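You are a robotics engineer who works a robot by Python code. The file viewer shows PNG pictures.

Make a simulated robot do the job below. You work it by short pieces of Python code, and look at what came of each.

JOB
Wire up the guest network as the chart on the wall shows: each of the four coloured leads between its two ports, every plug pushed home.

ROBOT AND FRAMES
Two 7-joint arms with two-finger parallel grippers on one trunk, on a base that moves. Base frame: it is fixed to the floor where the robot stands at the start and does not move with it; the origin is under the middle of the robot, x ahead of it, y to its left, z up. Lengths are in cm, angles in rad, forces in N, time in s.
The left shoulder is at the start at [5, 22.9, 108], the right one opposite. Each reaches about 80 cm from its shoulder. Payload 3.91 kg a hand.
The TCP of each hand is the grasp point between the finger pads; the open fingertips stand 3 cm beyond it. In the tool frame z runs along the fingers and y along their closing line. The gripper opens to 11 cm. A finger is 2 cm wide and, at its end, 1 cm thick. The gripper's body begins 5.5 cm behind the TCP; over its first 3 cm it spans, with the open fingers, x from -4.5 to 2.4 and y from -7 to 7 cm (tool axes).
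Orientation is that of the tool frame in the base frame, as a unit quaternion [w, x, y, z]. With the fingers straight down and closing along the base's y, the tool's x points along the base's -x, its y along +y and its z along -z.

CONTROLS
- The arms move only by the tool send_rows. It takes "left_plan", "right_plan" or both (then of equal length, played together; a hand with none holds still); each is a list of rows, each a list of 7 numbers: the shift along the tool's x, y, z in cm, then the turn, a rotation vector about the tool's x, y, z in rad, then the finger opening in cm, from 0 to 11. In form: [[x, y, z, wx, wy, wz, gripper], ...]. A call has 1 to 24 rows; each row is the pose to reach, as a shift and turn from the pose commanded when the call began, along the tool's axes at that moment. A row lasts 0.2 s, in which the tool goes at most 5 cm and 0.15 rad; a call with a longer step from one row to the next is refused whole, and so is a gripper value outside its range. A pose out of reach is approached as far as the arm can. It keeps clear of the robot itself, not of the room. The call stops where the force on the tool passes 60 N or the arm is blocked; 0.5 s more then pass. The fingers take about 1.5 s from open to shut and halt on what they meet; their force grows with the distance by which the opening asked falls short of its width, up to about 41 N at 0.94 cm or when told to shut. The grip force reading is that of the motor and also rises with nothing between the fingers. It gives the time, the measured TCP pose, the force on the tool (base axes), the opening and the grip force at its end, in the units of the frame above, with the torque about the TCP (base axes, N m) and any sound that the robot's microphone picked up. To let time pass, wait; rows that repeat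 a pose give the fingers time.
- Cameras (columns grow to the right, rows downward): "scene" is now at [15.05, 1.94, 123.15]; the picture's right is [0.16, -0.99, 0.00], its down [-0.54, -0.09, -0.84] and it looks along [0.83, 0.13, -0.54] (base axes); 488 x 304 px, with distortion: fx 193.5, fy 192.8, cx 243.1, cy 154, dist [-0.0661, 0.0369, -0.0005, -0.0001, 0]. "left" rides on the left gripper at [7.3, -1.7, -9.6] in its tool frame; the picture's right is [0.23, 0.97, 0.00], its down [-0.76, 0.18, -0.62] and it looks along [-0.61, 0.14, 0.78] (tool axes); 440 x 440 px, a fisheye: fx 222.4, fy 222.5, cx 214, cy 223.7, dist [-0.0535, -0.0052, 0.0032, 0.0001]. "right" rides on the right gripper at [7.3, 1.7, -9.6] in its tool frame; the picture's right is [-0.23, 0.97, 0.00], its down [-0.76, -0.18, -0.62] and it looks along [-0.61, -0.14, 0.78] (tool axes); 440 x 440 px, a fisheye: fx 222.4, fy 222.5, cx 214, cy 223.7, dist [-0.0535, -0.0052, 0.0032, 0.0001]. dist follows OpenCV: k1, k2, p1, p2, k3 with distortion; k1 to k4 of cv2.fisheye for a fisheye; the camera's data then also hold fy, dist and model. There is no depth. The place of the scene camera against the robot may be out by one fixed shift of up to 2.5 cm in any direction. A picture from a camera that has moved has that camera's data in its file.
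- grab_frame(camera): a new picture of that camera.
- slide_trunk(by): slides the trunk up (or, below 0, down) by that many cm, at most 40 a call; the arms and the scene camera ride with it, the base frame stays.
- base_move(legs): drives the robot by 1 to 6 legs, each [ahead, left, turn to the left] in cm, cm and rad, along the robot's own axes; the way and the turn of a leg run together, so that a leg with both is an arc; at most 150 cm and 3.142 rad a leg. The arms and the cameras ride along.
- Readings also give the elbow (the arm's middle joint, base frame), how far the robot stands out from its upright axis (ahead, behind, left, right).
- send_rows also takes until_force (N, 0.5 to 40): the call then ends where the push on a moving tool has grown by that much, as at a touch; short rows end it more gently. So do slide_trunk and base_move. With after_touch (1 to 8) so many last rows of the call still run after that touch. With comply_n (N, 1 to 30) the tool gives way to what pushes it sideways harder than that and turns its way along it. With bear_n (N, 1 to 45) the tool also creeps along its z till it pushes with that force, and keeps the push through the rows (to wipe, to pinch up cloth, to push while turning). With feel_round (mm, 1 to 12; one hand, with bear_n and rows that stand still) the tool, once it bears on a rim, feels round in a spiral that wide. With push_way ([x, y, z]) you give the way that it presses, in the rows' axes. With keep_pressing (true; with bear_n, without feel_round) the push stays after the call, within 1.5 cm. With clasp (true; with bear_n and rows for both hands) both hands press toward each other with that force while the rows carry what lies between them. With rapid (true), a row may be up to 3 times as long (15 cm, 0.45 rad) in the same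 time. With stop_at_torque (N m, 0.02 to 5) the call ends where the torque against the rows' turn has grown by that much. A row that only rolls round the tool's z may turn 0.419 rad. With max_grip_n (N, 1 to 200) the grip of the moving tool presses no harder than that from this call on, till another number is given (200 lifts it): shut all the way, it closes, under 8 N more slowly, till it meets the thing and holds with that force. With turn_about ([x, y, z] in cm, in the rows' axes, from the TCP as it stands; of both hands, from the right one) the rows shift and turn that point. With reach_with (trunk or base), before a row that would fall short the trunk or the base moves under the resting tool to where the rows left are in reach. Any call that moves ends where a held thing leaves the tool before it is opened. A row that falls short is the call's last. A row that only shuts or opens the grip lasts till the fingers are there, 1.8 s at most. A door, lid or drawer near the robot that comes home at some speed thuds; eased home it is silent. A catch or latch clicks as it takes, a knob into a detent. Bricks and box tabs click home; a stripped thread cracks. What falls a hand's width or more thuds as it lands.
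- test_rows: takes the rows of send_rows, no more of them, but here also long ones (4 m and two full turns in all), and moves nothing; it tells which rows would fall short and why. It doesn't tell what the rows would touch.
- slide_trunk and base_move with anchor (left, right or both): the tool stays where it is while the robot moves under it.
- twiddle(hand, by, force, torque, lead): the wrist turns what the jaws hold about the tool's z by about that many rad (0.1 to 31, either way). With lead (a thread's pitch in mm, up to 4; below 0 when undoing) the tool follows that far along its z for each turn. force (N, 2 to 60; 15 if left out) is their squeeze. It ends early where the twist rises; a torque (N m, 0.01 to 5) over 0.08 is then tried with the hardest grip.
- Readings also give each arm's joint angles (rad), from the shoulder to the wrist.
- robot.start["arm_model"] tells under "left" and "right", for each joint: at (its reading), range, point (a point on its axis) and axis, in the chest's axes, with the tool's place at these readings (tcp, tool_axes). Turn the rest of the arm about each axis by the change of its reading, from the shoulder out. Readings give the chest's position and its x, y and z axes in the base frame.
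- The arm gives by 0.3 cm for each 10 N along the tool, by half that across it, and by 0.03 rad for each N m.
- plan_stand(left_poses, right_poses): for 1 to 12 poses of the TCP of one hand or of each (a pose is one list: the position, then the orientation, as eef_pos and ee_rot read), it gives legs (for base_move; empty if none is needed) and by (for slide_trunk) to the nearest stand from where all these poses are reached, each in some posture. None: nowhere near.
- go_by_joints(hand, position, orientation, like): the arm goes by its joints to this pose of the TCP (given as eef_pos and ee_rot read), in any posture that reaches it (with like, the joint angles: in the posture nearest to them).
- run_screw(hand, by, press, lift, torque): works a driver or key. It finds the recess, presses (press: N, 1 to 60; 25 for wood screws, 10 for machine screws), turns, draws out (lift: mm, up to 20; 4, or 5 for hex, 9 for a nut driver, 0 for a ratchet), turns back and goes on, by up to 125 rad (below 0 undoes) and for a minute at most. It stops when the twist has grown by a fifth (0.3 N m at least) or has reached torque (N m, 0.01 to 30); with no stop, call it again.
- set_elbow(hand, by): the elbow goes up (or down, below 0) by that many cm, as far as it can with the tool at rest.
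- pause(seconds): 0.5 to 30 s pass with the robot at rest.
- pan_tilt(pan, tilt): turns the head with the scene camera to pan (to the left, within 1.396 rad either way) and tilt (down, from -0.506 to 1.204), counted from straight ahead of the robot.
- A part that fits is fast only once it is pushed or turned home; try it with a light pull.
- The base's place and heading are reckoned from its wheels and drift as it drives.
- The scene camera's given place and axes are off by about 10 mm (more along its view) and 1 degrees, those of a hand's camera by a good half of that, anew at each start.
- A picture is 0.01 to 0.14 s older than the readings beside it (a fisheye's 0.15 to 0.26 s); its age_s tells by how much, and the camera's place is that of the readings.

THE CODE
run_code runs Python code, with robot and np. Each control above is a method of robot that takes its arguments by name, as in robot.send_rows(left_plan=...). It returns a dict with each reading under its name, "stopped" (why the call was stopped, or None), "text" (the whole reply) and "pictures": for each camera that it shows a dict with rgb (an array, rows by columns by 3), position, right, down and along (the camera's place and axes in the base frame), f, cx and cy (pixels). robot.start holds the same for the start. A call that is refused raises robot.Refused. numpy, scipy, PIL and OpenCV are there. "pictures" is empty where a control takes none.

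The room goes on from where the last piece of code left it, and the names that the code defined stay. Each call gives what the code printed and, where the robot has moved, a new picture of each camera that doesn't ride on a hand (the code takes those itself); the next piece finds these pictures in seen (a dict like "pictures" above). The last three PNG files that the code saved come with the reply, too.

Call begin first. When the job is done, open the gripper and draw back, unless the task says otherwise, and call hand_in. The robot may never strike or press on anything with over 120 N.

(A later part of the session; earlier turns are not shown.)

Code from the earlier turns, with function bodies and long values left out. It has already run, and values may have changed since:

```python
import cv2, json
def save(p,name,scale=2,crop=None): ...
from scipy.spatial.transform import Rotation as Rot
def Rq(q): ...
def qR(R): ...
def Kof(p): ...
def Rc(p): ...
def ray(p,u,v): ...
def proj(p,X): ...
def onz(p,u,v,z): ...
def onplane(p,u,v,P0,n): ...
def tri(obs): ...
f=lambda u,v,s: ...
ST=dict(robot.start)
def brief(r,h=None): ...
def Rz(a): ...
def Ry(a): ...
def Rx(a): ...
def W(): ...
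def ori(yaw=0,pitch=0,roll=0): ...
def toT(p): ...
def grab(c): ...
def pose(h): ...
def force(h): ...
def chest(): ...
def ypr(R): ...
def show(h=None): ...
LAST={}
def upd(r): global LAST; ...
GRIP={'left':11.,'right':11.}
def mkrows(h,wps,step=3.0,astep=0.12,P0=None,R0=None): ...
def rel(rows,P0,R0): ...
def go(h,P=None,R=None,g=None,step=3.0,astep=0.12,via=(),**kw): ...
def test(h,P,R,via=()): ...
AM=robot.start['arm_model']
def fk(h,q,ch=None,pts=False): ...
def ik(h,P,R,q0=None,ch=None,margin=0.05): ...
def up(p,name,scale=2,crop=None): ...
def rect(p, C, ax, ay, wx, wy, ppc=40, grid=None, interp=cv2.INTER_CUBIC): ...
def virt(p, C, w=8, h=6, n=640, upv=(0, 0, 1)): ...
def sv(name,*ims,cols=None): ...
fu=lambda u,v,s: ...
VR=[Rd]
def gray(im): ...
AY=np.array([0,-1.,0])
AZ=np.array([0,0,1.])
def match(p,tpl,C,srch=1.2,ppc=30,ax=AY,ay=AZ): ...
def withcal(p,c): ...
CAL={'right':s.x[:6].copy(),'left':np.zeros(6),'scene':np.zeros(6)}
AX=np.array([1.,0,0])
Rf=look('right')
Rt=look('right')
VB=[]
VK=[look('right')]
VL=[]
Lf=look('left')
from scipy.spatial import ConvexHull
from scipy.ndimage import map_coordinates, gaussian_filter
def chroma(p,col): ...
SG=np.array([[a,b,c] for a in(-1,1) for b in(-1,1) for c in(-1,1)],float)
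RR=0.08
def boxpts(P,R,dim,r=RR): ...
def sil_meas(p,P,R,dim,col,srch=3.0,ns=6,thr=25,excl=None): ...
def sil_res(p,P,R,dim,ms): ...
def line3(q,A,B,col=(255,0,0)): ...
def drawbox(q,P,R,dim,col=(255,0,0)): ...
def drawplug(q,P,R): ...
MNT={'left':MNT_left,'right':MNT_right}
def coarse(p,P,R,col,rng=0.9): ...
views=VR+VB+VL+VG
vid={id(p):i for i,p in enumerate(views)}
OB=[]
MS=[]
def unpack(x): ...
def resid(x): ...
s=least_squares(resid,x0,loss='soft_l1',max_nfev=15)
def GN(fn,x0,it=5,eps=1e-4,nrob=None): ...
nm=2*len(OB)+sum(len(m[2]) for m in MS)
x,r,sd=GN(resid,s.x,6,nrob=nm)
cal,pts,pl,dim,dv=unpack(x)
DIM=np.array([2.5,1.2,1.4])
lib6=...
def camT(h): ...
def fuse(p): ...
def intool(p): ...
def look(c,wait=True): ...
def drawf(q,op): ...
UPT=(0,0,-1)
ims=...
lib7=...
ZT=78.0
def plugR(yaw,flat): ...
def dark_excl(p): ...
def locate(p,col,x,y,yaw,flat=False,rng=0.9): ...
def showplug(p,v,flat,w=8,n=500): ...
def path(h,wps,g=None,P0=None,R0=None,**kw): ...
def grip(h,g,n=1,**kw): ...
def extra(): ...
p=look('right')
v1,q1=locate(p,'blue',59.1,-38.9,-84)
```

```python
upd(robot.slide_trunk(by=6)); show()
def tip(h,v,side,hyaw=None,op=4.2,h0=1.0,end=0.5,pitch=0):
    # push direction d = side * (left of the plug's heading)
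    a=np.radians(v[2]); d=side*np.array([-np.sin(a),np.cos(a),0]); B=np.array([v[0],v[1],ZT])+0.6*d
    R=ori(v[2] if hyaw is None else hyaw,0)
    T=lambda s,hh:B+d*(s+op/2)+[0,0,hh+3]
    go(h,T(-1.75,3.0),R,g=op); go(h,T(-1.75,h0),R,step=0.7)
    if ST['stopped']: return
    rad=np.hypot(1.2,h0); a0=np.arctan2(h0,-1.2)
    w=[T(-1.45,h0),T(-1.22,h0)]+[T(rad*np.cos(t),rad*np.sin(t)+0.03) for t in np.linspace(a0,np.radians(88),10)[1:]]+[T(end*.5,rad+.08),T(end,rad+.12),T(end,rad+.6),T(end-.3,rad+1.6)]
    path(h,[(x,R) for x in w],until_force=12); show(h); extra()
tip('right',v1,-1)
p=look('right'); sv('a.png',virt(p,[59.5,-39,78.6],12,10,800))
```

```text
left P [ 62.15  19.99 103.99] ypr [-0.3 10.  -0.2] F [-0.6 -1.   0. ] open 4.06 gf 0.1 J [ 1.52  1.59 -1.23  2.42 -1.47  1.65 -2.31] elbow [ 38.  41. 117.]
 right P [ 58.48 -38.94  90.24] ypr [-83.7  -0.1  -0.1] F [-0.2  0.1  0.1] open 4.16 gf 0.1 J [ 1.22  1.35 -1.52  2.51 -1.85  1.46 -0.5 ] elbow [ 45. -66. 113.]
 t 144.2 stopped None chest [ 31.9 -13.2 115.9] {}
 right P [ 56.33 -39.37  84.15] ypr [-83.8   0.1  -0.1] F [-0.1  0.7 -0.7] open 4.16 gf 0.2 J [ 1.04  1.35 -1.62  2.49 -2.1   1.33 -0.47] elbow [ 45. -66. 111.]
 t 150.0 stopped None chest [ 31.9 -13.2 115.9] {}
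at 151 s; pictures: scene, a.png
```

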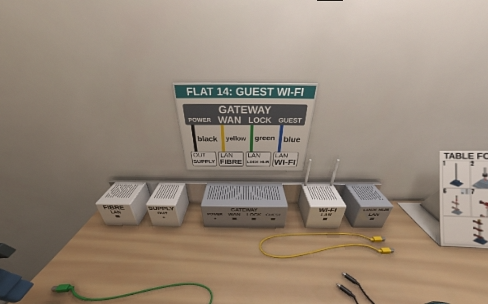

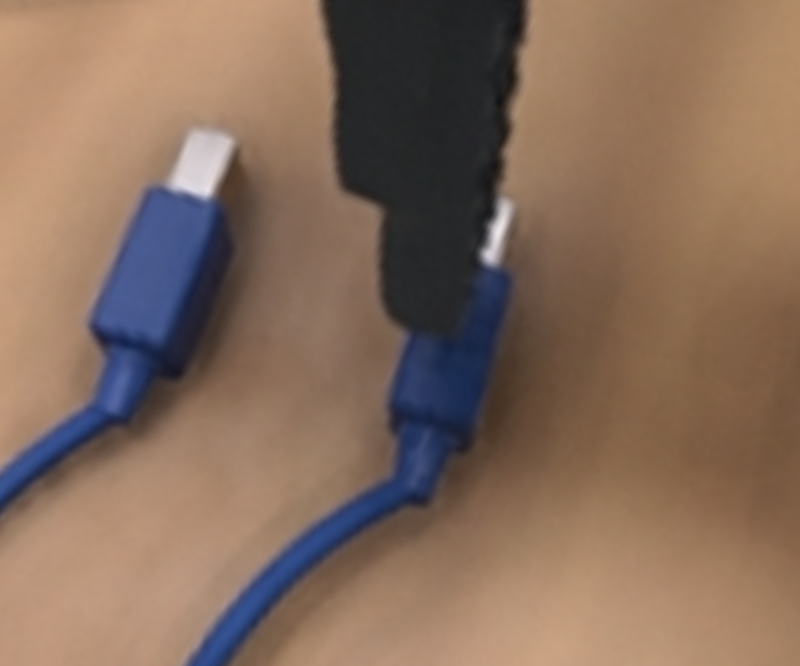

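```python
go('right',[58.2,-39,84.5],ori(-84,0)); p=look('right')
va,qa=locate(p,'blue',58.7,-38.9,-84,False); vb,qb=locate(p,'blue',58.7,-38.9,-84,True); print(va,qa,vb,qb)
sv('a.png',showplug(p,va,False,8,600),showplug(p,vb,True,8,600))
```

```text
[ 58.664 -38.921 -83.556] (17, 0.24) [ 58.671 -39.018 -87.452] (19, 0.51)
at 152 s; pictures: scene, a.png
```

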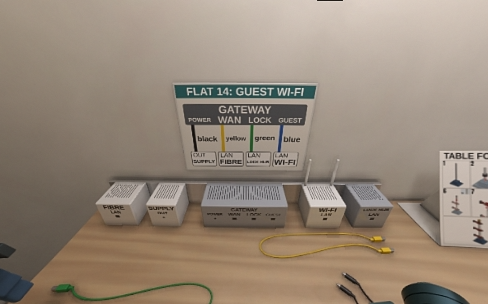

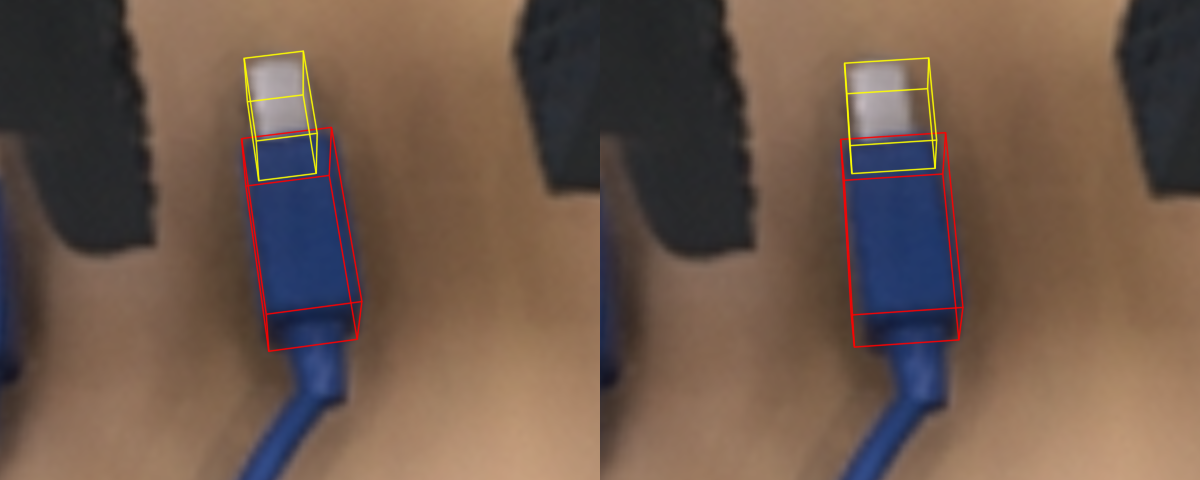

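```python
v=va; side=-1; op=4.2; h='right'
a=np.radians(v[2]); d=side*np.array([-np.sin(a),np.cos(a),0]); B=np.array([v[0],v[1],ZT])+0.6*d; R=ori(v[2],0)
T=lambda s,hh:B+d*(s+op/2)+[0,0,hh+3]
go(h,T(-1.75,2.5),R); go(h,T(-1.75,0.8),R,step=.7)
P0,R0=T(-1.75,0.8),R
ims=[]; rad=np.hypot(1.2,.8); a0=np.arctan2(.8,-1.2)
for t in np.linspace(a0,np.radians(80),8):
    P1=T(rad*np.cos(t),rad*np.sin(t)); path(h,[((P0+P1)/2,R),(P1,R)],P0=P0,R0=R); P0=P1
    p=look(h); ims.append(virt(p,B+[0,0,.7],6,6,340)); print((p['tool'][0]-P1).round(2),force(h).round(1))
    if np.linalg.norm(force(h))>10: break
sv('a.png',*ims,cols=4)
```

```text
[-0.11  0.21  0.02] [ 0.4  0.  -0.1]
[-0.18  0.17  0.1 ] [ 0.2  0.  -0.3]
[-0.07  0.23  0.01] [ 0.9 -0.   0.1]
[-0.16  0.31  0.06] [ 0.2 -0.1 -0.3]
[-0.1   0.27  0.04] [-0.4 -0.1  1.2]
[-0.08  0.26 -0.04] [-0.  -0.1  0.6]
[-0.15  0.17  0.01] [ 0.4  1.  -0.8]
[0.01 0.26 0.03] [-0.4  0.4 -0.1]
at 163 s; pictures: scene, a.png
```

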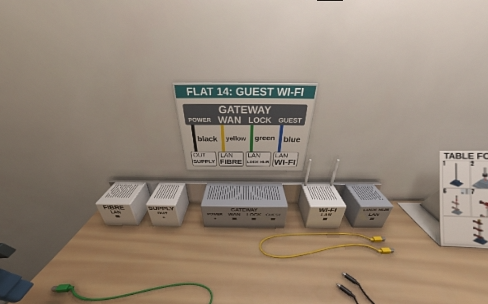

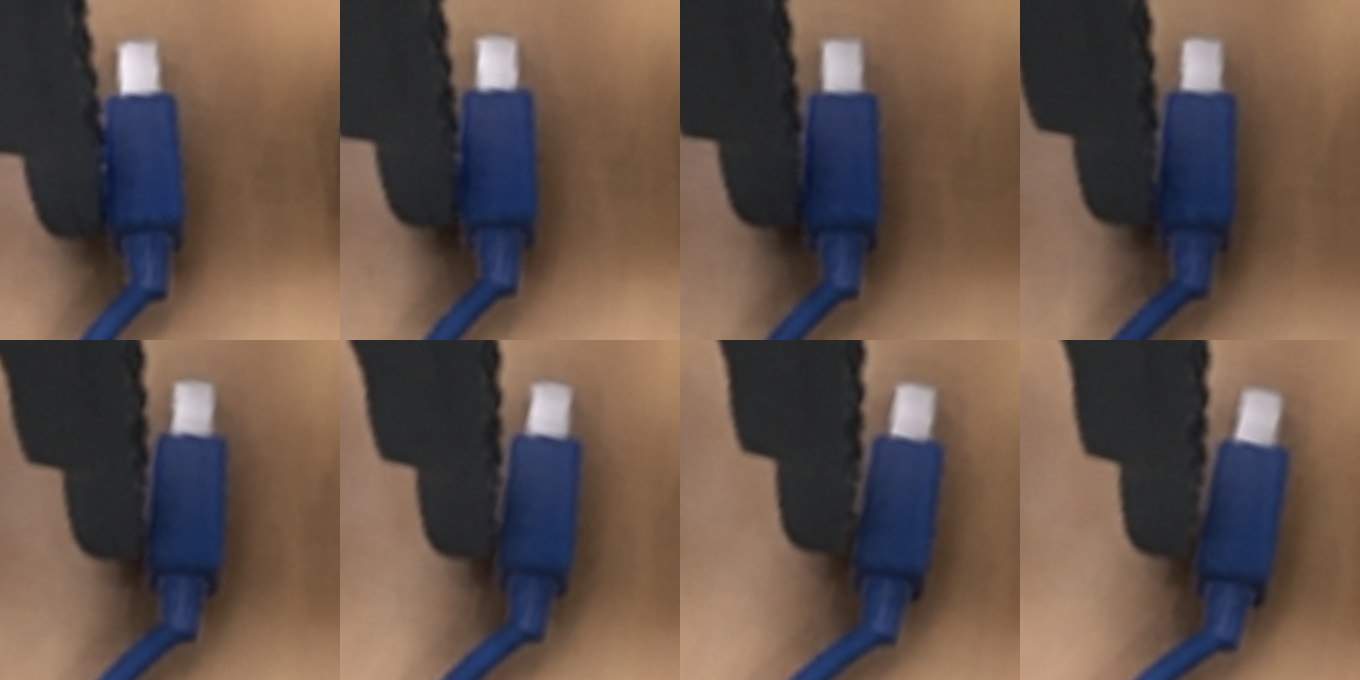

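```python
go('right',pose('right')[0]+[0.6,0,0]); go('right',[60,-39,88],ori(-84,0))
q=intool(fuse(Rt))
for uv in[(150,522),(941,402),(80,408),(981,300)]: print(uv,onplane(q,*fu(*uv,2.5),[0,0,-5.5],[0,0,1]),onplane(q,*fu(*uv,2.5),[2.4,0,0],[1,0,0]))
# look at the left gripper with the head camera
go('left',[68,-5,100],ori(0,0),g=1.5)
upd(robot.pan_tilt(pan=0,tilt=0.6))
Sa=look('scene'); Pa=pose('left')
go('left',[68,-10,100],ori(90,0)); Sb=look('scene'); Pb=pose('left')
def st(S,PR):
    q=dict(S); P,R=PR; q['position']=R.T@(S['position']-P); q['right'],q['down'],q['along']=(R.T@Rc(S)).T; return q
sv('a.png',rect(st(Sa,Pa),[2.4,0,-10],[0,-1,0],[0,0,-1],28,30,24,grid=2),rect(st(Sb,Pb),[0,0,-10],[-1,0,0],[0,0,-1],28,30,24,grid=2))
show()
```

```text
(150, 522) [ 2.217  5.506 -5.5  ] [ 2.4    5.334 -5.661]
(941, 402) [ 2.309 -5.484 -5.5  ] [ 2.4   -5.341 -5.582]
(80, 408) [-1.775  9.247 -5.5  ] [ 2.4    5.331 -7.433]
(981, 300) [ -1.767 -11.845  -5.5  ] [ 2.4   -5.299 -7.431]
 left P [ 67.84 -10.01 100.14] ypr [90.1  0.   0.6] F [0.4 1.1 0.2] open 1.51 gf 0.1 J [ 1.5   0.38 -1.39  1.97 -1.57  1.74  0.01] elbow [ 66.  20. 114.]
 right P [ 60.01 -38.94  87.95] ypr [-83.7   0.    0. ] F [-0.2 -0.   0.5] open 4.16 gf 0.1 J [ 1.19  1.3  -1.55  2.44 -1.9   1.43 -0.52] elbow [ 46. -65. 112.]
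 t 171.8 stopped None chest [ 31.8 -13.1 115.6] {}
at 172 s; pictures: scene, a.png
```

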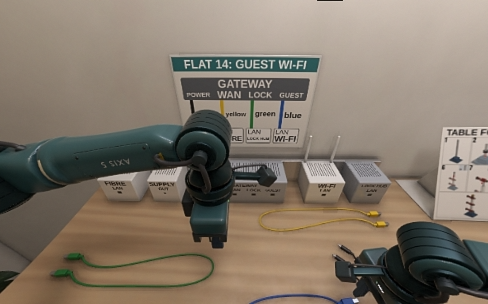

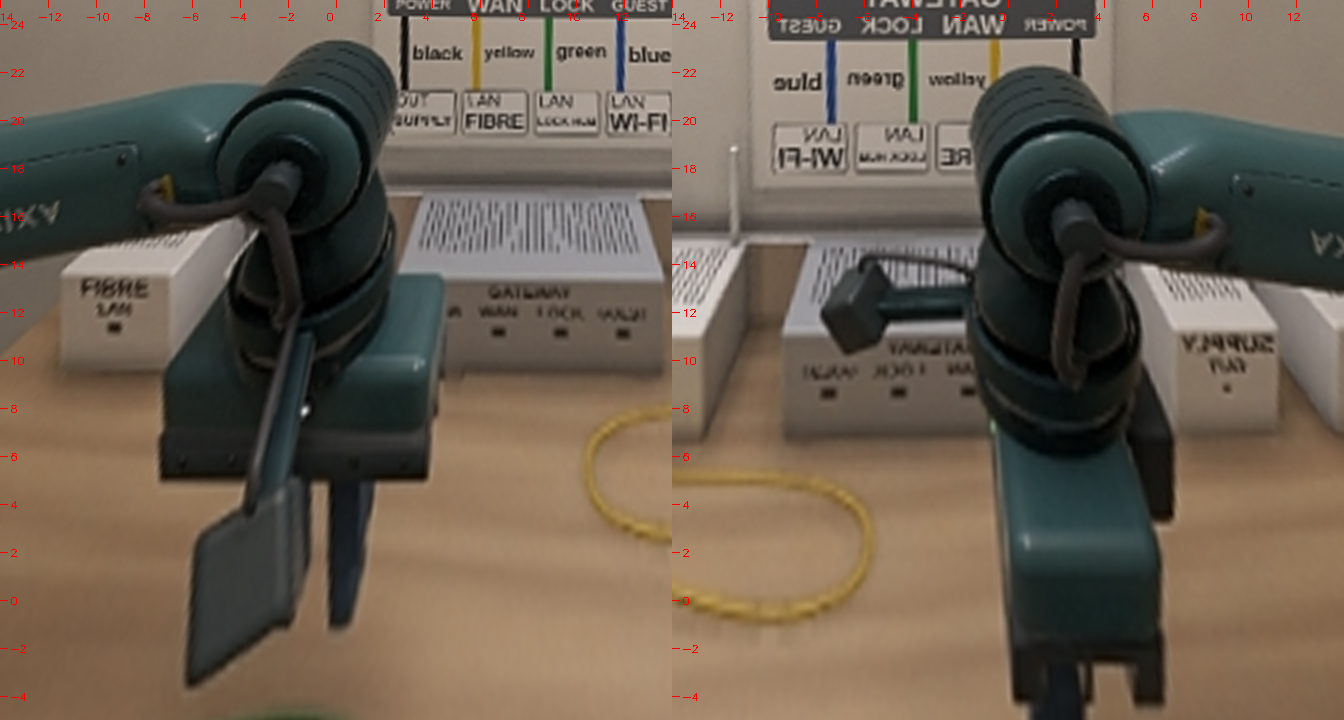

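```python
go('left',[62,22,102],ori(20,10),g=6)
go('right',[70,-42,92],ori(-20,20),g=11)
VW=[]
for P,o in [([82,-41,86],(0,35,0)),([82,-48,86],(0,35,0)),([82,-55,86],(-10,35,0)),([84,-56,85],(-15,32,0))]:
    go('right',P,ori(*o)); VW.append(look('right'))
go('right',[62,-52,102],ori(-20,10)); show()
lib8=r'''
def blob(p,C,w=2.6,h=2.0,ppc=40):
    g=gray(rect(p,C,AY,AZ,w,h,ppc)); g=cv2.GaussianBlur(g,(0,0),1.5); bg=np.percentile(g,80); lo=g.min(); m=g<(bg+lo*1.0)/2+0.12*(bg-lo)
    n,lab,stt,cen=cv2.connectedComponentsWithStats(m.astype(np.uint8))
    if n<2: return None
    k=1+np.argmin(np.linalg.norm(cen[1:]-[g.shape[1]/2,g.shape[0]/2],axis=1)); x,y,ww,hh,ar=stt[k]
    if x==0 or y==0 or x+ww==g.shape[1] or y+hh==g.shape[0]: return None
    X=np.array(C,float)+AY*(cen[k][0]+.5-g.shape[1]/2)/ppc-AZ*(cen[k][1]+.5-g.shape[0]/2)/ppc
    return X,(ww/ppc,hh/ppc)
'''
open('lib8.py','w').write(lib8); exec(lib8)
PORT={'POWER':[93.05,-5.4,82.7],'WAN':[93.04,-11.8,82.7],'LOCK':[93,-18.25,82.65],'GUEST':[92.97,-24.6,82.6],'SUPPLY':[93.1,12.3,82.7],'FIBRE':[93.1,28,82.7],'WIFI':[92.9,-40.5,82.6],'HUB':[92.8,-56.5,82.6]}
allv=[fuse(p) for p in VR+VL]+VW
sv('a.png',*[rect(p,[92.9,-48,82.5],AY,AZ,30,10,22,grid=2) for p in VW],cols=2)
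for k in PORT:
    ob=[]
    for p in allv:
        if np.linalg.norm(p['position']-PORT[k])>32: continue
        b=blob(p,PORT[k],3.2,2.0)
        if b and (abs(b[1][0]-1.38)<.15 and abs(b[1][1]-1)<.15 or k in('POWER','SUPPLY') and abs(b[1][0]-.7)<.15 and abs(b[1][1]-.7)<.15): ob.append((p,b[0]))
    if len(ob)>1:
        X,e=tri([(p,*proj(p,x)[0]) for p,x in ob]); print(k,len(ob),X,'on plane',np.mean([x for p,x in ob],0),np.std([x for p,x in ob],0))
    else: print(k,ob and ob[0][1])
```

```text
left P [ 62.11  22.13 102.13] ypr [20.2 10.3 -0.2] F [ 0.5  0.4 -0.2] open 5.97 gf 0.1 J [ 1.41  1.63 -1.19  2.42 -1.56  1.64 -2.01] elbow [ 37.  41. 116.]
 right P [ 62.21 -51.93 101.93] ypr [-19.8  10.2   0.5] F [ 0.9  0.6 -1. ] open 10.94 gf 0.0 J [ 1.56  1.74 -1.34  2.35 -1.56  1.61 -2.18] elbow [ 34. -67. 116.]
 t 187.0 stopped None chest [ 31.9 -13.2 115.6] {}
POWER 14 [93.044 -5.398 82.704] on plane [93.05  -5.392 82.701] [0.    0.049 0.071]
WAN 16 [ 92.888 -11.817  82.736] on plane [ 93.04  -11.806  82.682] [0.    0.044 0.066]
LOCK 17 [ 92.863 -18.198  82.728] on plane [ 93.    -18.217  82.681] [0.    0.07  0.047]
GUEST 13 [ 92.74  -24.544  82.72 ] on plane [ 92.97  -24.62   82.637] [0.    0.158 0.074]
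SUPPLY 4 [93.121 12.032 82.772] on plane [93.1   12.012 82.778] [0.    0.068 0.061]
FIBRE 2 [92.927 27.864 82.817] on plane [93.1   27.907 82.762] [0.    0.017 0.005]
WIFI []
HUB []
at 187 s; pictures: scene, a.png
```

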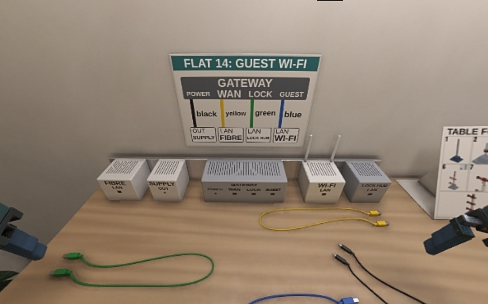

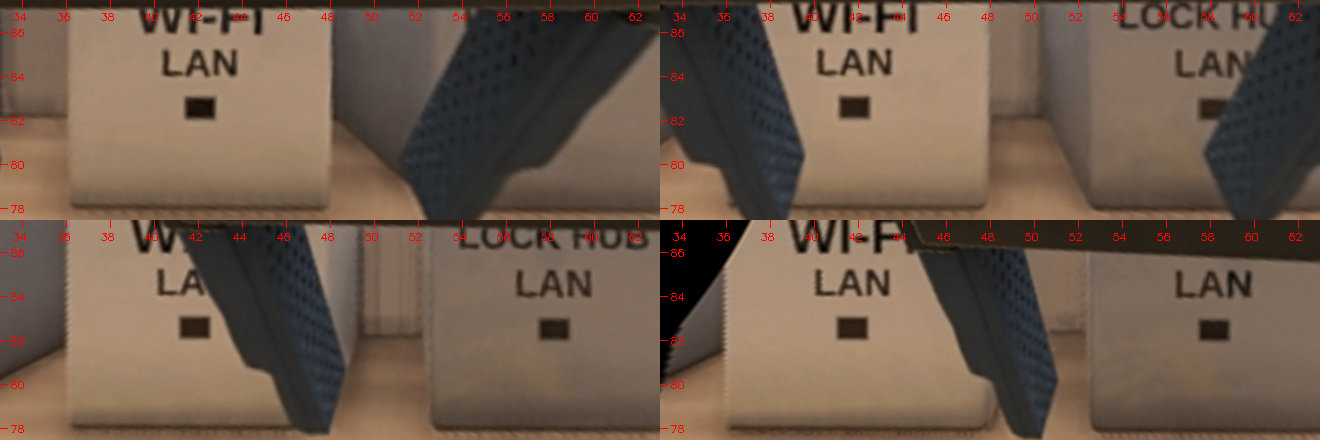

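```python
PORT.update({'WIFI':[92.7,-41.9,82.6],'HUB':[92.6,-58.1,82.6]})
for k in('WIFI','HUB'):
    ob=[(p,blob(p,PORT[k])) for p in VW]; ob=[(p,b[0]) for p,b in ob if b and abs(b[1][0]-1.38)<.15]
    print(k,len(ob),tri([(p,*proj(p,x)[0]) for p,x in ob]),np.mean([x for p,x in ob],0))
PORT={'POWER':[92.98,-5.39,82.72],'WAN':[92.93,-11.81,82.71],'LOCK':[92.89,-18.2,82.71],'GUEST':[92.85,-24.58,82.69],'SUPPLY':[93.1,12.02,82.77],'FIBRE':[93.1,27.9,82.77],'WIFI':[92.7,-41.9,82.65],'HUB':[92.6,-58.1,82.62]}
PORT={k:np.array(v) for k,v in PORT.items()}
upd(robot.pan_tilt(pan=0,tilt=0.8)); S=look('scene')
pts=list(PORT.values()); uv=[]
for X in pts:
    b=blob(S,X,5,3.6,20); print(X,b)
sv('a.png',rect(S,[93,-15,82.5],AY,AZ,100,12,13,grid=5)); sv('b.png',rect(S,[74,-15,78.3],AY,AX,110,50,12,grid=5))
```

```text
WIFI 4 (array([ 92.421, -42.019,  82.757]), [array([0.3, 0.1]), array([-0.7, -0. ]), array([ 0.4, -0.2]), array([-0. ,  0.1])]) [ 92.7   -41.944  82.662]
HUB 2 (array([ 91.773, -57.83 ,  82.904]), [array([ 0.1, -0. ]), array([-0.1,  0.1])]) [ 92.6   -58.096  82.611]
[92.98 -5.39 82.72] (array([92.98 , -3.537, 82.906]), (np.float64(0.75), np.float64(0.85)))
[ 92.93 -11.81  82.71] None
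[ 92.89 -18.2   82.71] None
[ 92.85 -24.58  82.69] None
[93.1  12.02 82.77] None
[93.1  27.9  82.77] None
[ 92.7  -41.9   82.65] None
[ 92.6  -58.1   82.62] None
at 189 s; pictures: scene, a.png, b.png
```

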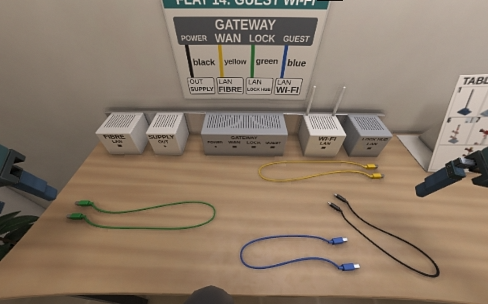

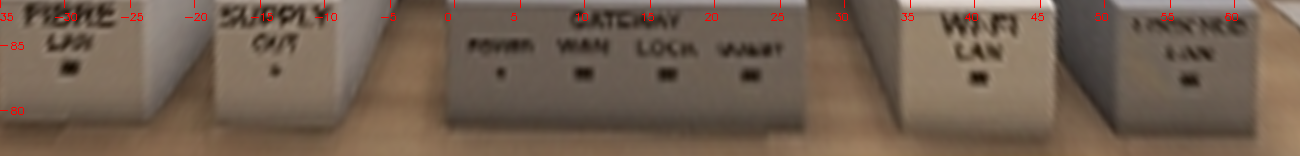

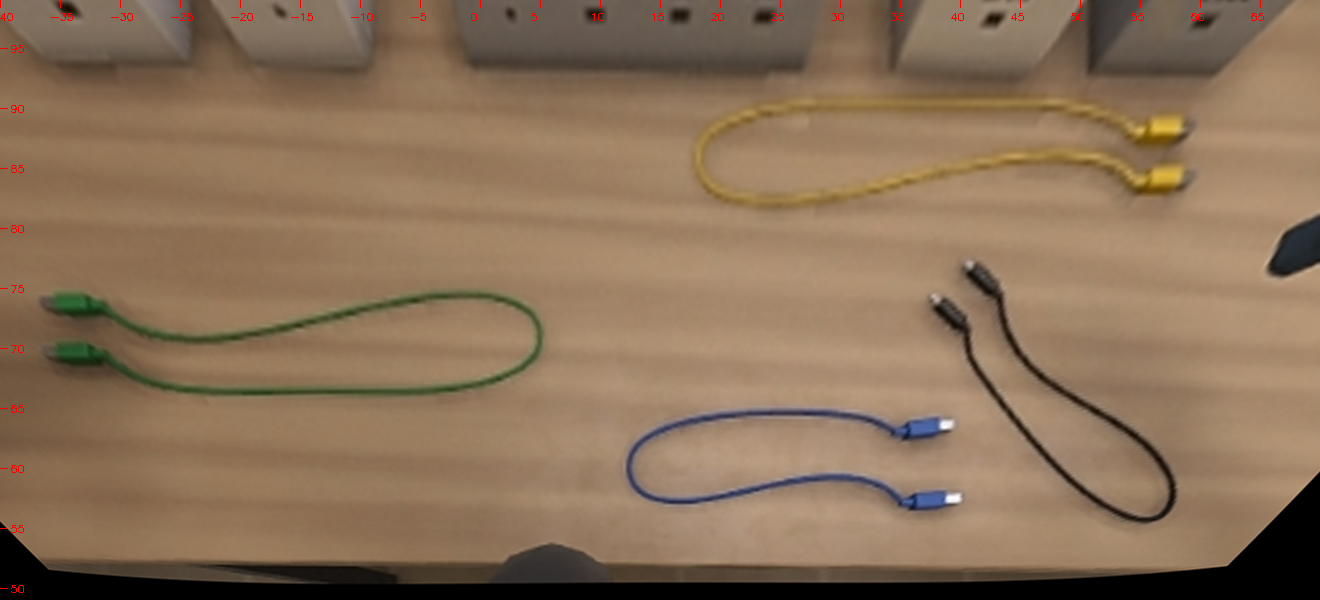

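```python
PORT['WIFI']=np.array([92.6,-41.97,82.69]); PORT['HUB']=np.array([92.5,-58.07,82.65])
tile={'FIBRE':(69,68),'SUPPLY':(275,70),'POWER':(501,73),'WAN':(583,73),'LOCK':(667,74),'GUEST':(750,75),'WIFI':(978,78),'HUB':(1188,79)}
cor=[(PORT[k],proj(S,[93,-15-(a+.5-650)/13,82.5-(b+.5-78)/13])[0]) for k,(a,b) in tile.items()]
for X,(a,b) in [([69.38,31.22,78.7],(76,353)),([73.4,31.31,78.7],(72,303)),([63.08,-38.45,78.7],(924,428)),([57.1,-39.1,78.7],(931,500))]:
    cor.append((np.array(X),proj(S,[74-(b+.5-300)/12,-15-(a+.5-660)/12,78.3])[0]))
x,r,sd=GN(lambda c:np.concatenate([(proj(withcal(S,c),X)[0]-uv)/.4 for X,uv in cor]+[c[:3]/2,c[3:]/.02]),np.zeros(6),6); print(x,r.round(1))
CAL['scene']=x
lib9=r'''
def top(name='top.png',C=(74,-15),w=110,hh=46,ppc=12):
    S=withcal(grab('scene'),CAL['scene']); sv(name,rect(S,[C[0],C[1],78.3],AY,AX,w,hh,ppc,grid=5)); return S
def boxs(c,d,n=1.4):
    g=[np.linspace(-a/2,a/2,max(2,int(a/n)+1)) for a in d]; X=np.array(np.meshgrid(*g)).reshape(3,-1).T
    return X[(np.abs(np.abs(X)-np.array(d)/2)<1e-6).any(1)]+c
BODY=np.vstack([boxs([-1.05,0,-8.7],[6.9,11.2,6.4])])
def campts(h): return boxs([8.3,1.8 if h=='right' else -1.8,-10.6],[4.5,5,4.5],2)
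def spheres(h,q,ch=None):
    P,R,J=fk(h,q,ch,True); S=[(P+R@x,0.3) for x in np.vstack([BODY,campts(h)])]
    for z in(-13,-16,-19): S.append((P+R@np.array([0,0,z]),4.3))
    Wp,a6=J[5]; E=J[3][0]; Sh=J[1][0]
    S+=[(Wp+a6*t,3.5) for t in(-3.5,3.5)]+[(Wp+(E-Wp)*t,4.7) for t in np.linspace(.15,1,7)]+[(E+(Sh-E)*t,5.5) for t in np.linspace(.15,1,6)]
    return np.array([s[0] for s in S]),np.array([s[1] for s in S])
from scipy.spatial.distance import cdist
def clear(ql,qr,ch=None):
    A,a=spheres('left',ql,ch); B,b=spheres('right',qr,ch)
    return (cdist(A,B)-a[:,None]-b[None]).min(),min((A[:,2]-a).min(),(B[:,2]-b).min())-ZT
def jm(h,q):
    rg=np.array(AM[h]['range']); return np.minimum(q-rg[:,0],rg[:,1]-q).min()
# plug frame: columns n, t, w.  Hand A holds the nose, hand B the body.
PHB=30
def poseA(Pp,Rp,flip=False):
    R=Rp@ori(180 if flip else 0,0); return Pp+Rp@np.array([2.38,0,0])+Rp[:,2]*(3-0.55),R
def poseB(Pp,Rp,sg,ph=PHB):
    # sg=+1: B comes from the plug's +t side
    R=Rp@Rx(-sg*np.pi/2)@ori(0,ph); return Pp+Rp@np.array([-0.55,0,0])-R[:,2]*2.1,R
'''
open('lib9.py','w').write(lib9); exec(lib9)
top()
QN={'left':np.array([1.5,0.8,-1.6,2.0,-1.9,1.4,-1.5]),'right':np.array([1.5,0.8,-1.6,2.0,-1.9,1.4,-1.5])}
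res=[]
for yaw in(-90,-60,-30,0,30,60,90):
  for sg in(1,-1):
    for roll in(30,45,60):
        Pp=np.array([72,-13,93.]); Rp=Rz(np.radians(yaw))@Rx(sg*np.radians(roll))
        PA,RA=poseA(Pp,Rp); PB,RB=poseB(Pp,Rp,sg)
        qa,ea=ik('right',PA,RA,QN['right']); qb,eb=ik('left',PB,RB,QN['left'])
        if max(ea,eb)<.1: print(yaw,sg,roll,np.round(clear(qb,qa),1),round(jm('right',qa),2),round(jm('left',qb),2),qa.round(1),qb.round(1))
```

```text
[ 1.424  0.178  0.124  0.001  0.006 -0.   ] [-0.5  0.8 -0.3  0.1 -0.2 -0.2  0.7  0.1  0.2 -0.   0.3 -0.1  0.3  0.1
  0.6  0.4 -0.8 -0.4  0.8  0.3 -1.  -0.5  0.  -0.2  0.7  0.1  0.1  0.
  0.3 -0. ]
-90 -1 45 [ 3.3 14.3] 0.05 0.05 [ 1.4  0.1 -1.5  1.  -1.1  2.  -0.5] [ 1.5  0.7 -1.9  2.4 -2.8  1.1 -2.8]
-60 -1 30 [ 3.3 12.5] 0.05 0.21 [ 1.5  0.1 -1.6  1.2 -1.3  2.  -0.9] [ 1.8 -0.  -2.2  2.3 -2.7  1.8 -2. ]
-60 -1 45 [ 3.3 14.3] 0.05 0.21 [ 1.7 -0.2 -2.2  0.8 -0.8  2.  -1.2] [ 1.8  0.2 -2.1  2.3 -2.6  1.5 -2.1]
-30 1 30 [ 3.3 12.5] 0.44 0.36 [ 1.4  0.6 -1.5  2.1 -1.9  1.1 -1.2] [ 0.8  0.8 -1.2  2.  -1.4  0.7 -2.6]
-30 1 45 [ 3.3 14.5] 0.33 0.42 [ 1.2  0.8 -1.4  2.2 -2.2  0.9 -1.1] [ 1.2  0.8 -1.5  2.1 -1.7  0.7 -2.3]
-30 1 60 [ 3.3 13.8] 0.3 0.35 [ 0.9  0.9 -1.3  2.2 -2.4  0.6 -1.2] [ 1.3  0.8 -1.6  2.2 -1.9  0.8 -2.1]
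-30 -1 30 [ 3.3 12.5] 0.05 0.05 [ 1.6 -0.1 -1.7  1.2 -1.4  2.  -1.4] [ 1.7 -0.3 -2.1  1.9 -2.1  2.  -1.8]
-30 -1 45 [ 3.2 14.3] 0.05 0.15 [ 1.7 -0.3 -2.2  0.8 -1.   2.  -1.6] [ 1.7 -0.1 -2.   2.  -2.2  1.9 -1.8]
0 1 30 [ 3.3 12.5] 0.65 0.13 [ 1.3  0.6 -1.4  1.9 -1.6  1.1 -1.9] [ 0.8  0.8 -1.3  2.3 -2.7  0.6 -1.2]
0 1 45 [ 3.3 14.5] 0.62 0.18 [ 1.2  0.7 -1.3  1.9 -1.5  0.9 -2.1] [ 1.1  0.8 -1.5  2.3 -2.6  0.9 -1.2]
0 1 60 [ 3.3 13.8] 0.6 0.21 [ 0.9  0.8 -1.2  1.9 -1.3  0.8 -2.4] [ 1.3  0.6 -1.6  2.3 -2.5  1.2 -1.2]
0 -1 45 [-3.4 14.3] 0.05 0.05 [ 1.7 -0.3 -2.   1.1 -1.4  2.  -1.8] [ 1.7 -0.2 -2.   1.7 -1.8  2.  -1.5]
30 1 45 [ 3.3 14.5] 0.29 0.05 [ 1.1  0.5 -1.2  1.5 -1.3  1.4 -2.7] [ 1.4  0.4 -1.9  2.3 -2.8  1.5 -0.3]
30 1 60 [ 3.3 13.8] 0.12 0.27 [ 1.   0.5 -1.   1.4 -1.1  1.4 -2.9] [ 1.3  0.3 -1.6  2.2 -2.6  1.7 -0.7]
60 -1 60 [-1.  13.8] 0.08 0.05 [ 1.7 -0.3 -2.1  1.8 -2.1  1.9 -2.1] [ 1.7 -0.3 -2.   1.2 -1.3  2.  -0.9]
90 -1 60 [ 3.3 13.8] 0.26 0.05 [ 1.8 -0.1 -2.2  2.1 -2.4  1.7 -2.2] [ 1.7 -0.2 -2.   0.9 -1.   2.  -0.6]
at 189 s; pictures: top.png
```

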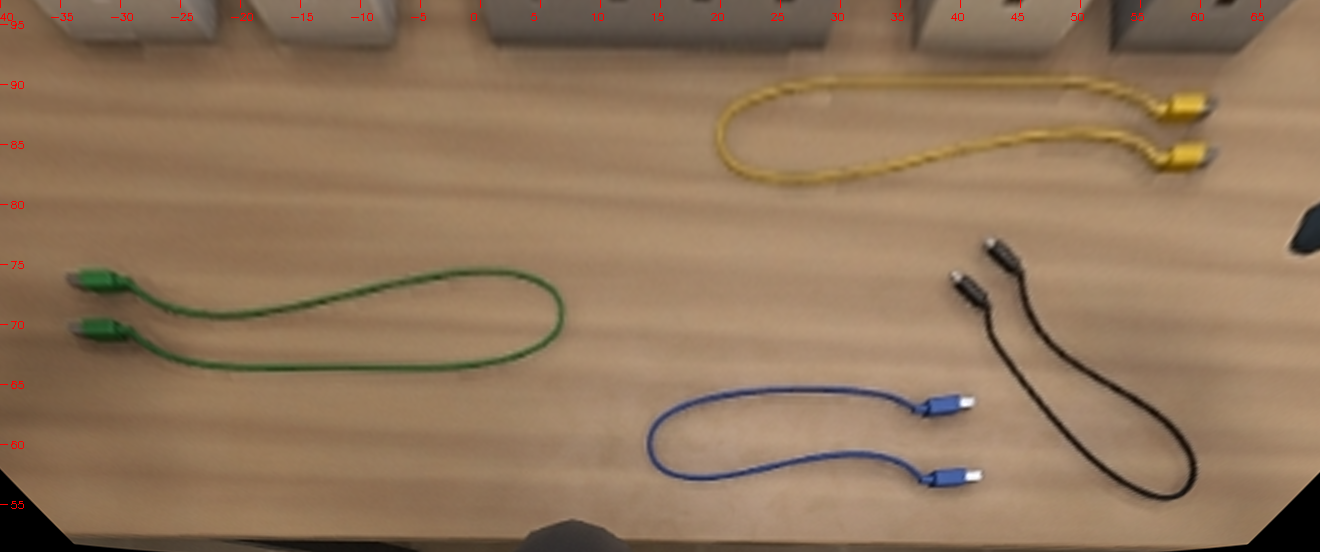

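```python
go('left',[68.7,16,88],ori(90,0),g=7.5); go('left',[68.7,16,84],ori(90,0)); p=look('left')
go('left',[68.7,16,81.15],ori(90,0),step=.5,until_force=5); show('left')
grip('left',0.3,max_grip_n=10); show('left')
go('left',[68.7,16,83],step=1); p2=look('left'); top('t1.png')
go('left',[59.3,16,83],step=1.5); show('left')
top(); sv('a.png',p['rgb'][::-1,::-1],p2['rgb'][::-1,::-1])
```

```text
left P [68.81 16.01 81.09] ypr [90.4 -0.4 -0.2] F [ 0.6 -1.2  0. ] open 7.49 gf 0.0 J [ 1.03  1.16 -1.47  2.02 -1.94  1.31 -0.68] elbow [ 49.  37. 109.]
 t 194.3 stopped None chest [ 31.9 -13.1 115.4] {}
 left P [68.8  16.02 81.07] ypr [90.4 -0.4 -0.2] F [ 0.6 -0.6 -0.3] open 0.66 gf 24.5 J [ 1.03  1.16 -1.47  2.02 -1.94  1.31 -0.68] elbow [ 49.  37. 109.]
 t 199.3 stopped None chest [ 31.9 -13.1 115.4] {}
 left P [59.08 16.1  83.12] ypr [90.1 -0.4  0.2] F [ 0.   0.  -0.2] open 0.66 gf 24.5 J [ 0.95  1.39 -1.48  2.37 -2.03  1.29 -0.53] elbow [ 43.  40. 112.]
 t 202.4 stopped None chest [ 31.9 -13.1 115.4] {}
at 202 s; pictures: scene, t1.png, top.png, a.png
```

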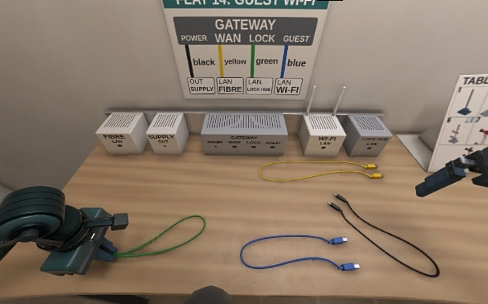

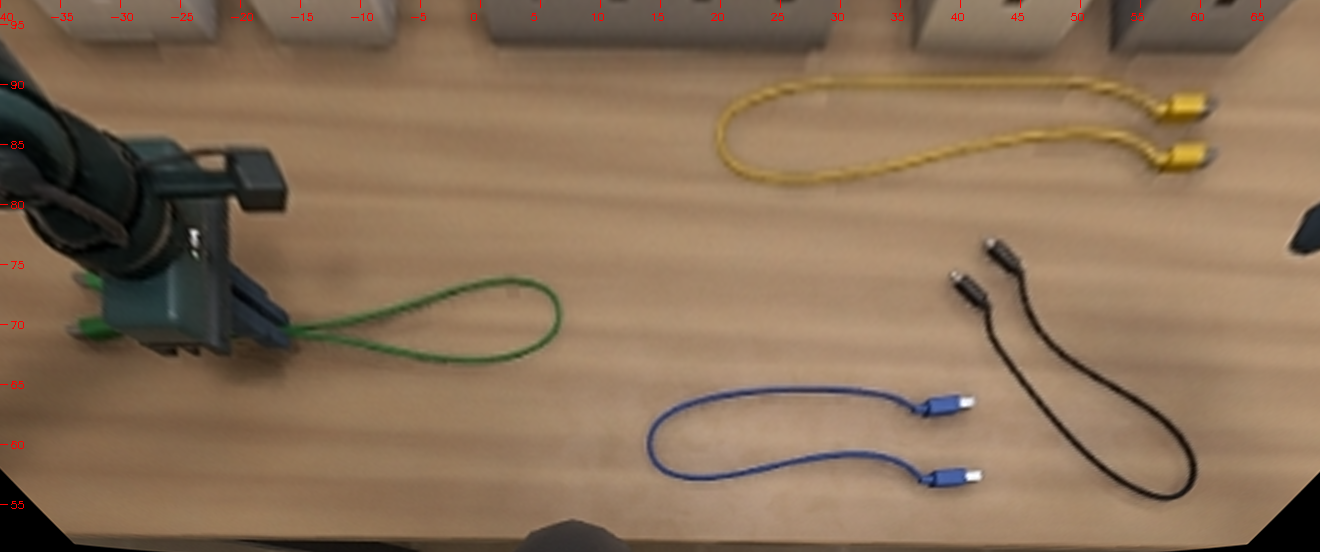

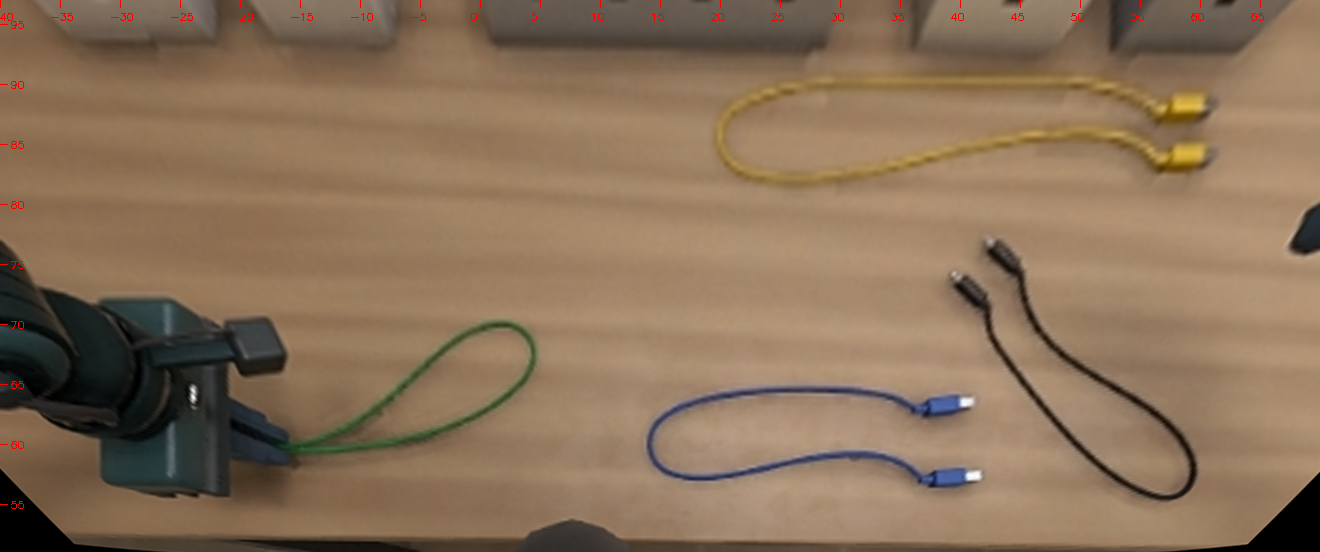

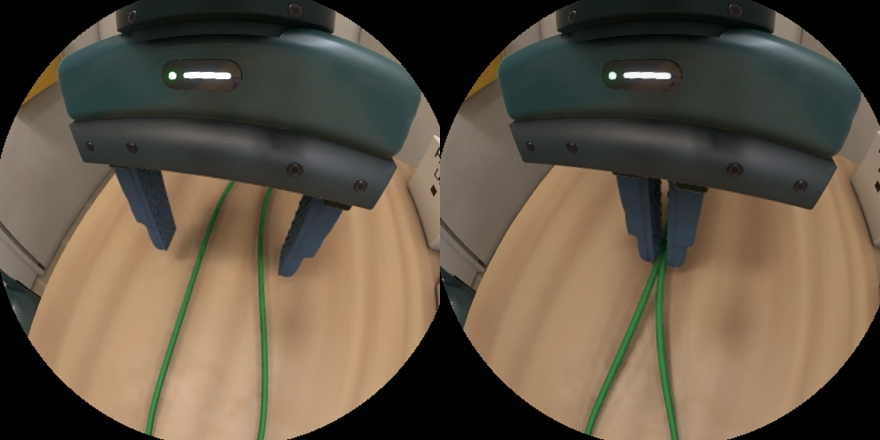

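```python
go('left',[60,16,93],step=1.5); upd(robot.pause(seconds=1)); S=look('scene'); save(S,'s.png',3,(0,100,330,304))
go('left',[60,16,81.4],step=1); grip('left',5); go('left',[60,16,90],step=2); go('left',[62,24,102],ori(30,10)); top()
```

```text
at 213 s; pictures: scene, s.png, top.png
```

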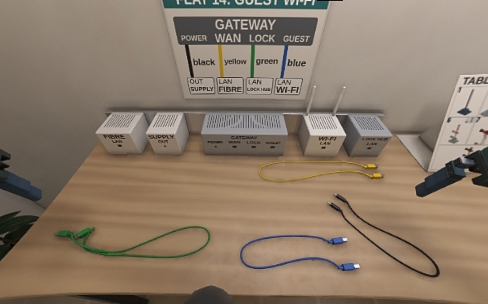

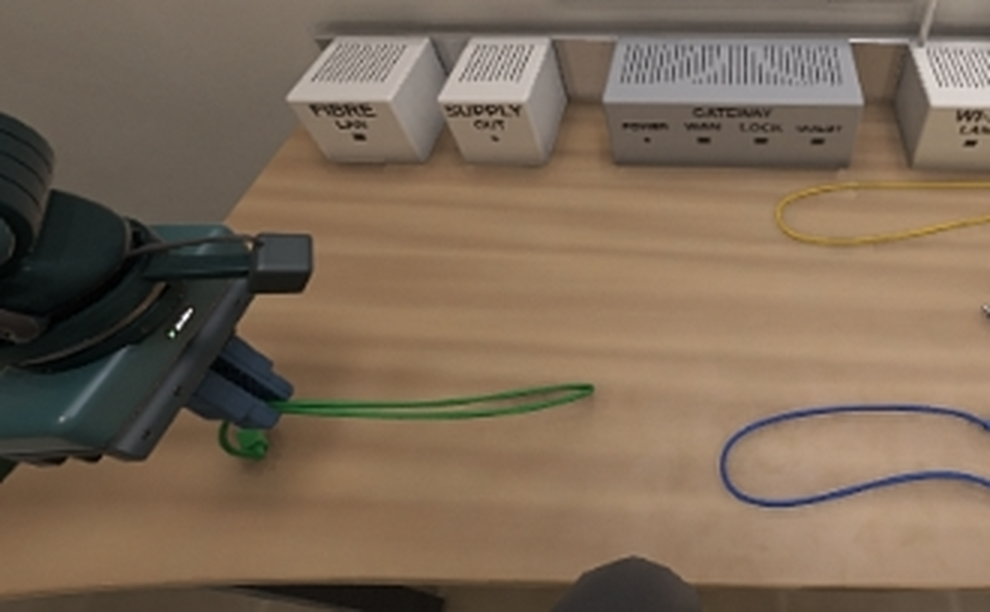

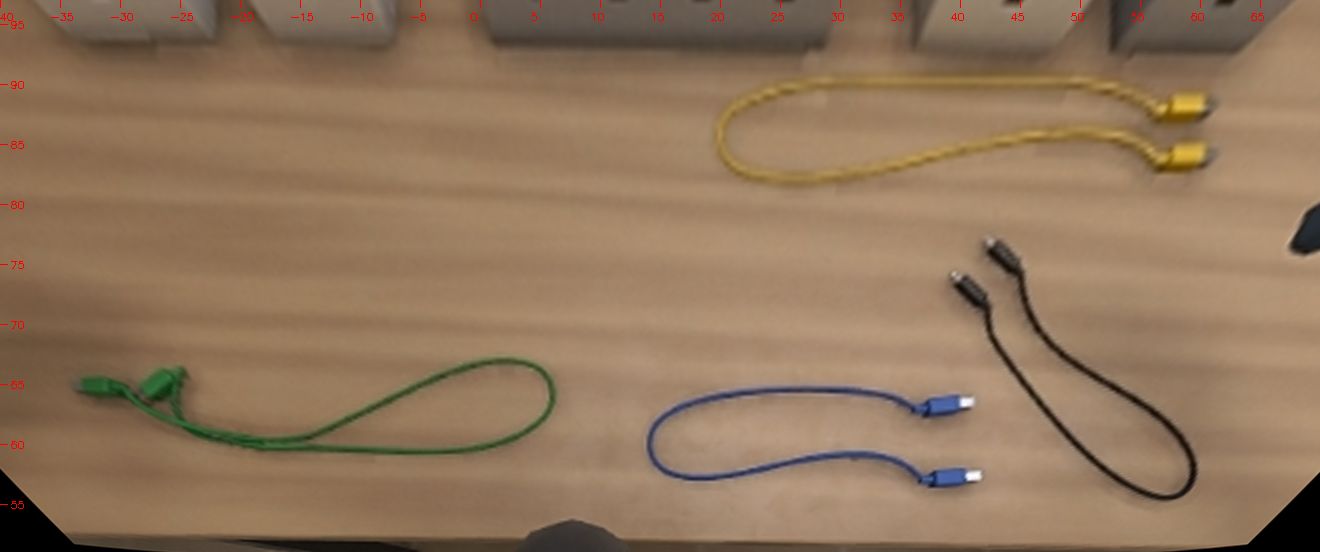

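```python
lib10=r'''
_box=boxpts
def boxpts(P,R,dim,r=RR):
    if len(dim)==2:
        t=np.linspace(0,2*np.pi,20,endpoint=False); L,D=dim
        X=np.array([[s*(L/2-r),(D/2-r)*np.cos(a),(D/2-r)*np.sin(a)] for s in(-1,1) for a in t]); return P+X@R.T
    return P+(SG*(np.array(dim)/2-r))@R.T
KD=np.array([2.5,1.1]); KN=np.array([0.95,0.55])
def drawcyl(q,P,R,dim,col):
    uv=proj(q,boxpts(P,R,dim,0)); cv2.polylines(q['rgb'],[(uv[ConvexHull(uv).vertices]*16).astype(np.int32)],True,col,1,cv2.LINE_AA,4)
def drawk(q,P,R):
    drawcyl(q,P,R,KD,(255,0,0)); drawcyl(q,P+R[:,0]*(KD[0]+KN[0])/2,R,KN,(255,255,0)); return q
def sil_meas(p,P,R,dim,col,srch=3.0,ns=6,thr=25,excl=None):
    pts=boxpts(P,R,dim); uv=proj(p,pts); hv=ConvexHull(uv).vertices; c=uv.mean(0); ch=chroma(p,col); out=[]
    rp=RR/np.linalg.norm(P-p['position'])*p['f']
    for a,b in zip(hv,np.roll(hv,-1)):
        e=uv[b]-uv[a]; L=np.linalg.norm(e)
        if L<(3 if len(dim)==3 else 1.2): continue
        n=np.array([e[1],-e[0]])/L
        if n@(uv[a]-c)<0: n=-n
        k=int(np.clip(L/4,1,ns))
        for t in (np.linspace(.15,.85,k) if k>1 else [.5]):
            m=proj(p,pts[a]*(1-t)+pts[b]*t)[0]+n*rp; s=np.arange(-srch-1.5,srch+1.51,.25)
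            pr=np.mean([map_coordinates(ch,[m[1]+s*n[1]+o*e[1]/L,m[0]+s*n[0]+o*e[0]/L],order=1) for o in(-.7,0,.7)],0)
            g=-np.gradient(gaussian_filter(pr,2))
            i=g[6:-6].argmax()+6; w=np.clip(g[max(0,i-6):i+7]-0.4*g[i],0,None)
            if w.sum()<=0: continue
            s0=(w*s[max(0,i-6):i+7]).sum()/w.sum()
            if pr[max(0,i-8)]-pr[min(len(s)-1,i+8)]<thr: continue
            if excl is not None and excl(m+n*(s0+2)): continue
            out.append((a,b,t,m+n*s0,n))
    return out
def coarse(p,P,R,col,rng=0.9):
    q=virt(p,P,6,6,120); ch=chroma(q,col); uv=proj(q,boxpts(P,R,KD if col=='black' else DIM,0.03)); m=np.zeros((120,120),np.uint8)
    cv2.fillConvexPoly(m,(uv[ConvexHull(uv).vertices]*16).astype(np.int32),255,cv2.LINE_AA,4)
    k=int(rng*20); s=cv2.matchTemplate(ch,m[k:-k,k:-k].astype(np.float32),cv2.TM_CCOEFF_NORMED); j,i=np.unravel_index(s.argmax(),s.shape)
    return P+q['right']*(i-k)/20+q['down']*(j-k)/20
def locatek(p,x,y,yaw,rng=0.9):
    z=ZT+KD[1]/2; R=plugR(yaw,0); P=coarse(p,np.array([x,y,z]),R,'black',rng)
    d=P-p['position']; P=p['position']+d*(z-p['position'][2])/d[2]; v=np.array([P[0],P[1],yaw])
    for sr in(3.5,2.5,1.5):
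        ms=sil_meas(p,np.array([v[0],v[1],z]),plugR(v[2],0),KD,'black',sr)
        v,r,sd=GN(lambda v:sil_res(p,np.array([v[0],v[1],z]),plugR(v[2],0),KD,ms)/0.4,v,5)
    return v,(len(ms),round(float(np.median(np.abs(r))*.4),2))
def showk(p,v,w=6,n=450):
    P=np.array([v[0],v[1],ZT+KD[1]/2]); return drawk(virt(p,P,w,w*.8,n),P,plugR(v[2],0))
'''
open('lib10.py','w').write(lib10); exec(lib10)
ims=[]
for g in((72.7,-40.8,48),(75.8,-43.7,47)):
    for p in VK:
        p=fuse(p); v,q=locatek(p,*g); print(v,q); ims.append(showk(p,v,6,600))
sv('a.png',*ims,cols=2)
for yw in(47,):
    P=np.array([72.7,-40.8,81]); q,e=ik('right',P,ori(yw,30)); print(q.round(2),e)
```

```text
[ 72.759 -40.903  46.81 ] (19, 0.33)
[ 72.837 -40.958  47.01 ] (21, 0.32)
[ 75.593 -43.6    46.512] (18, 0.29)
[ 75.647 -43.656  47.613] (22, 0.33)
[ 1.81  1.17 -2.52  2.01 -1.96  0.36 -2.95] 0.24611347967195663
at 213 s; pictures: a.png
```

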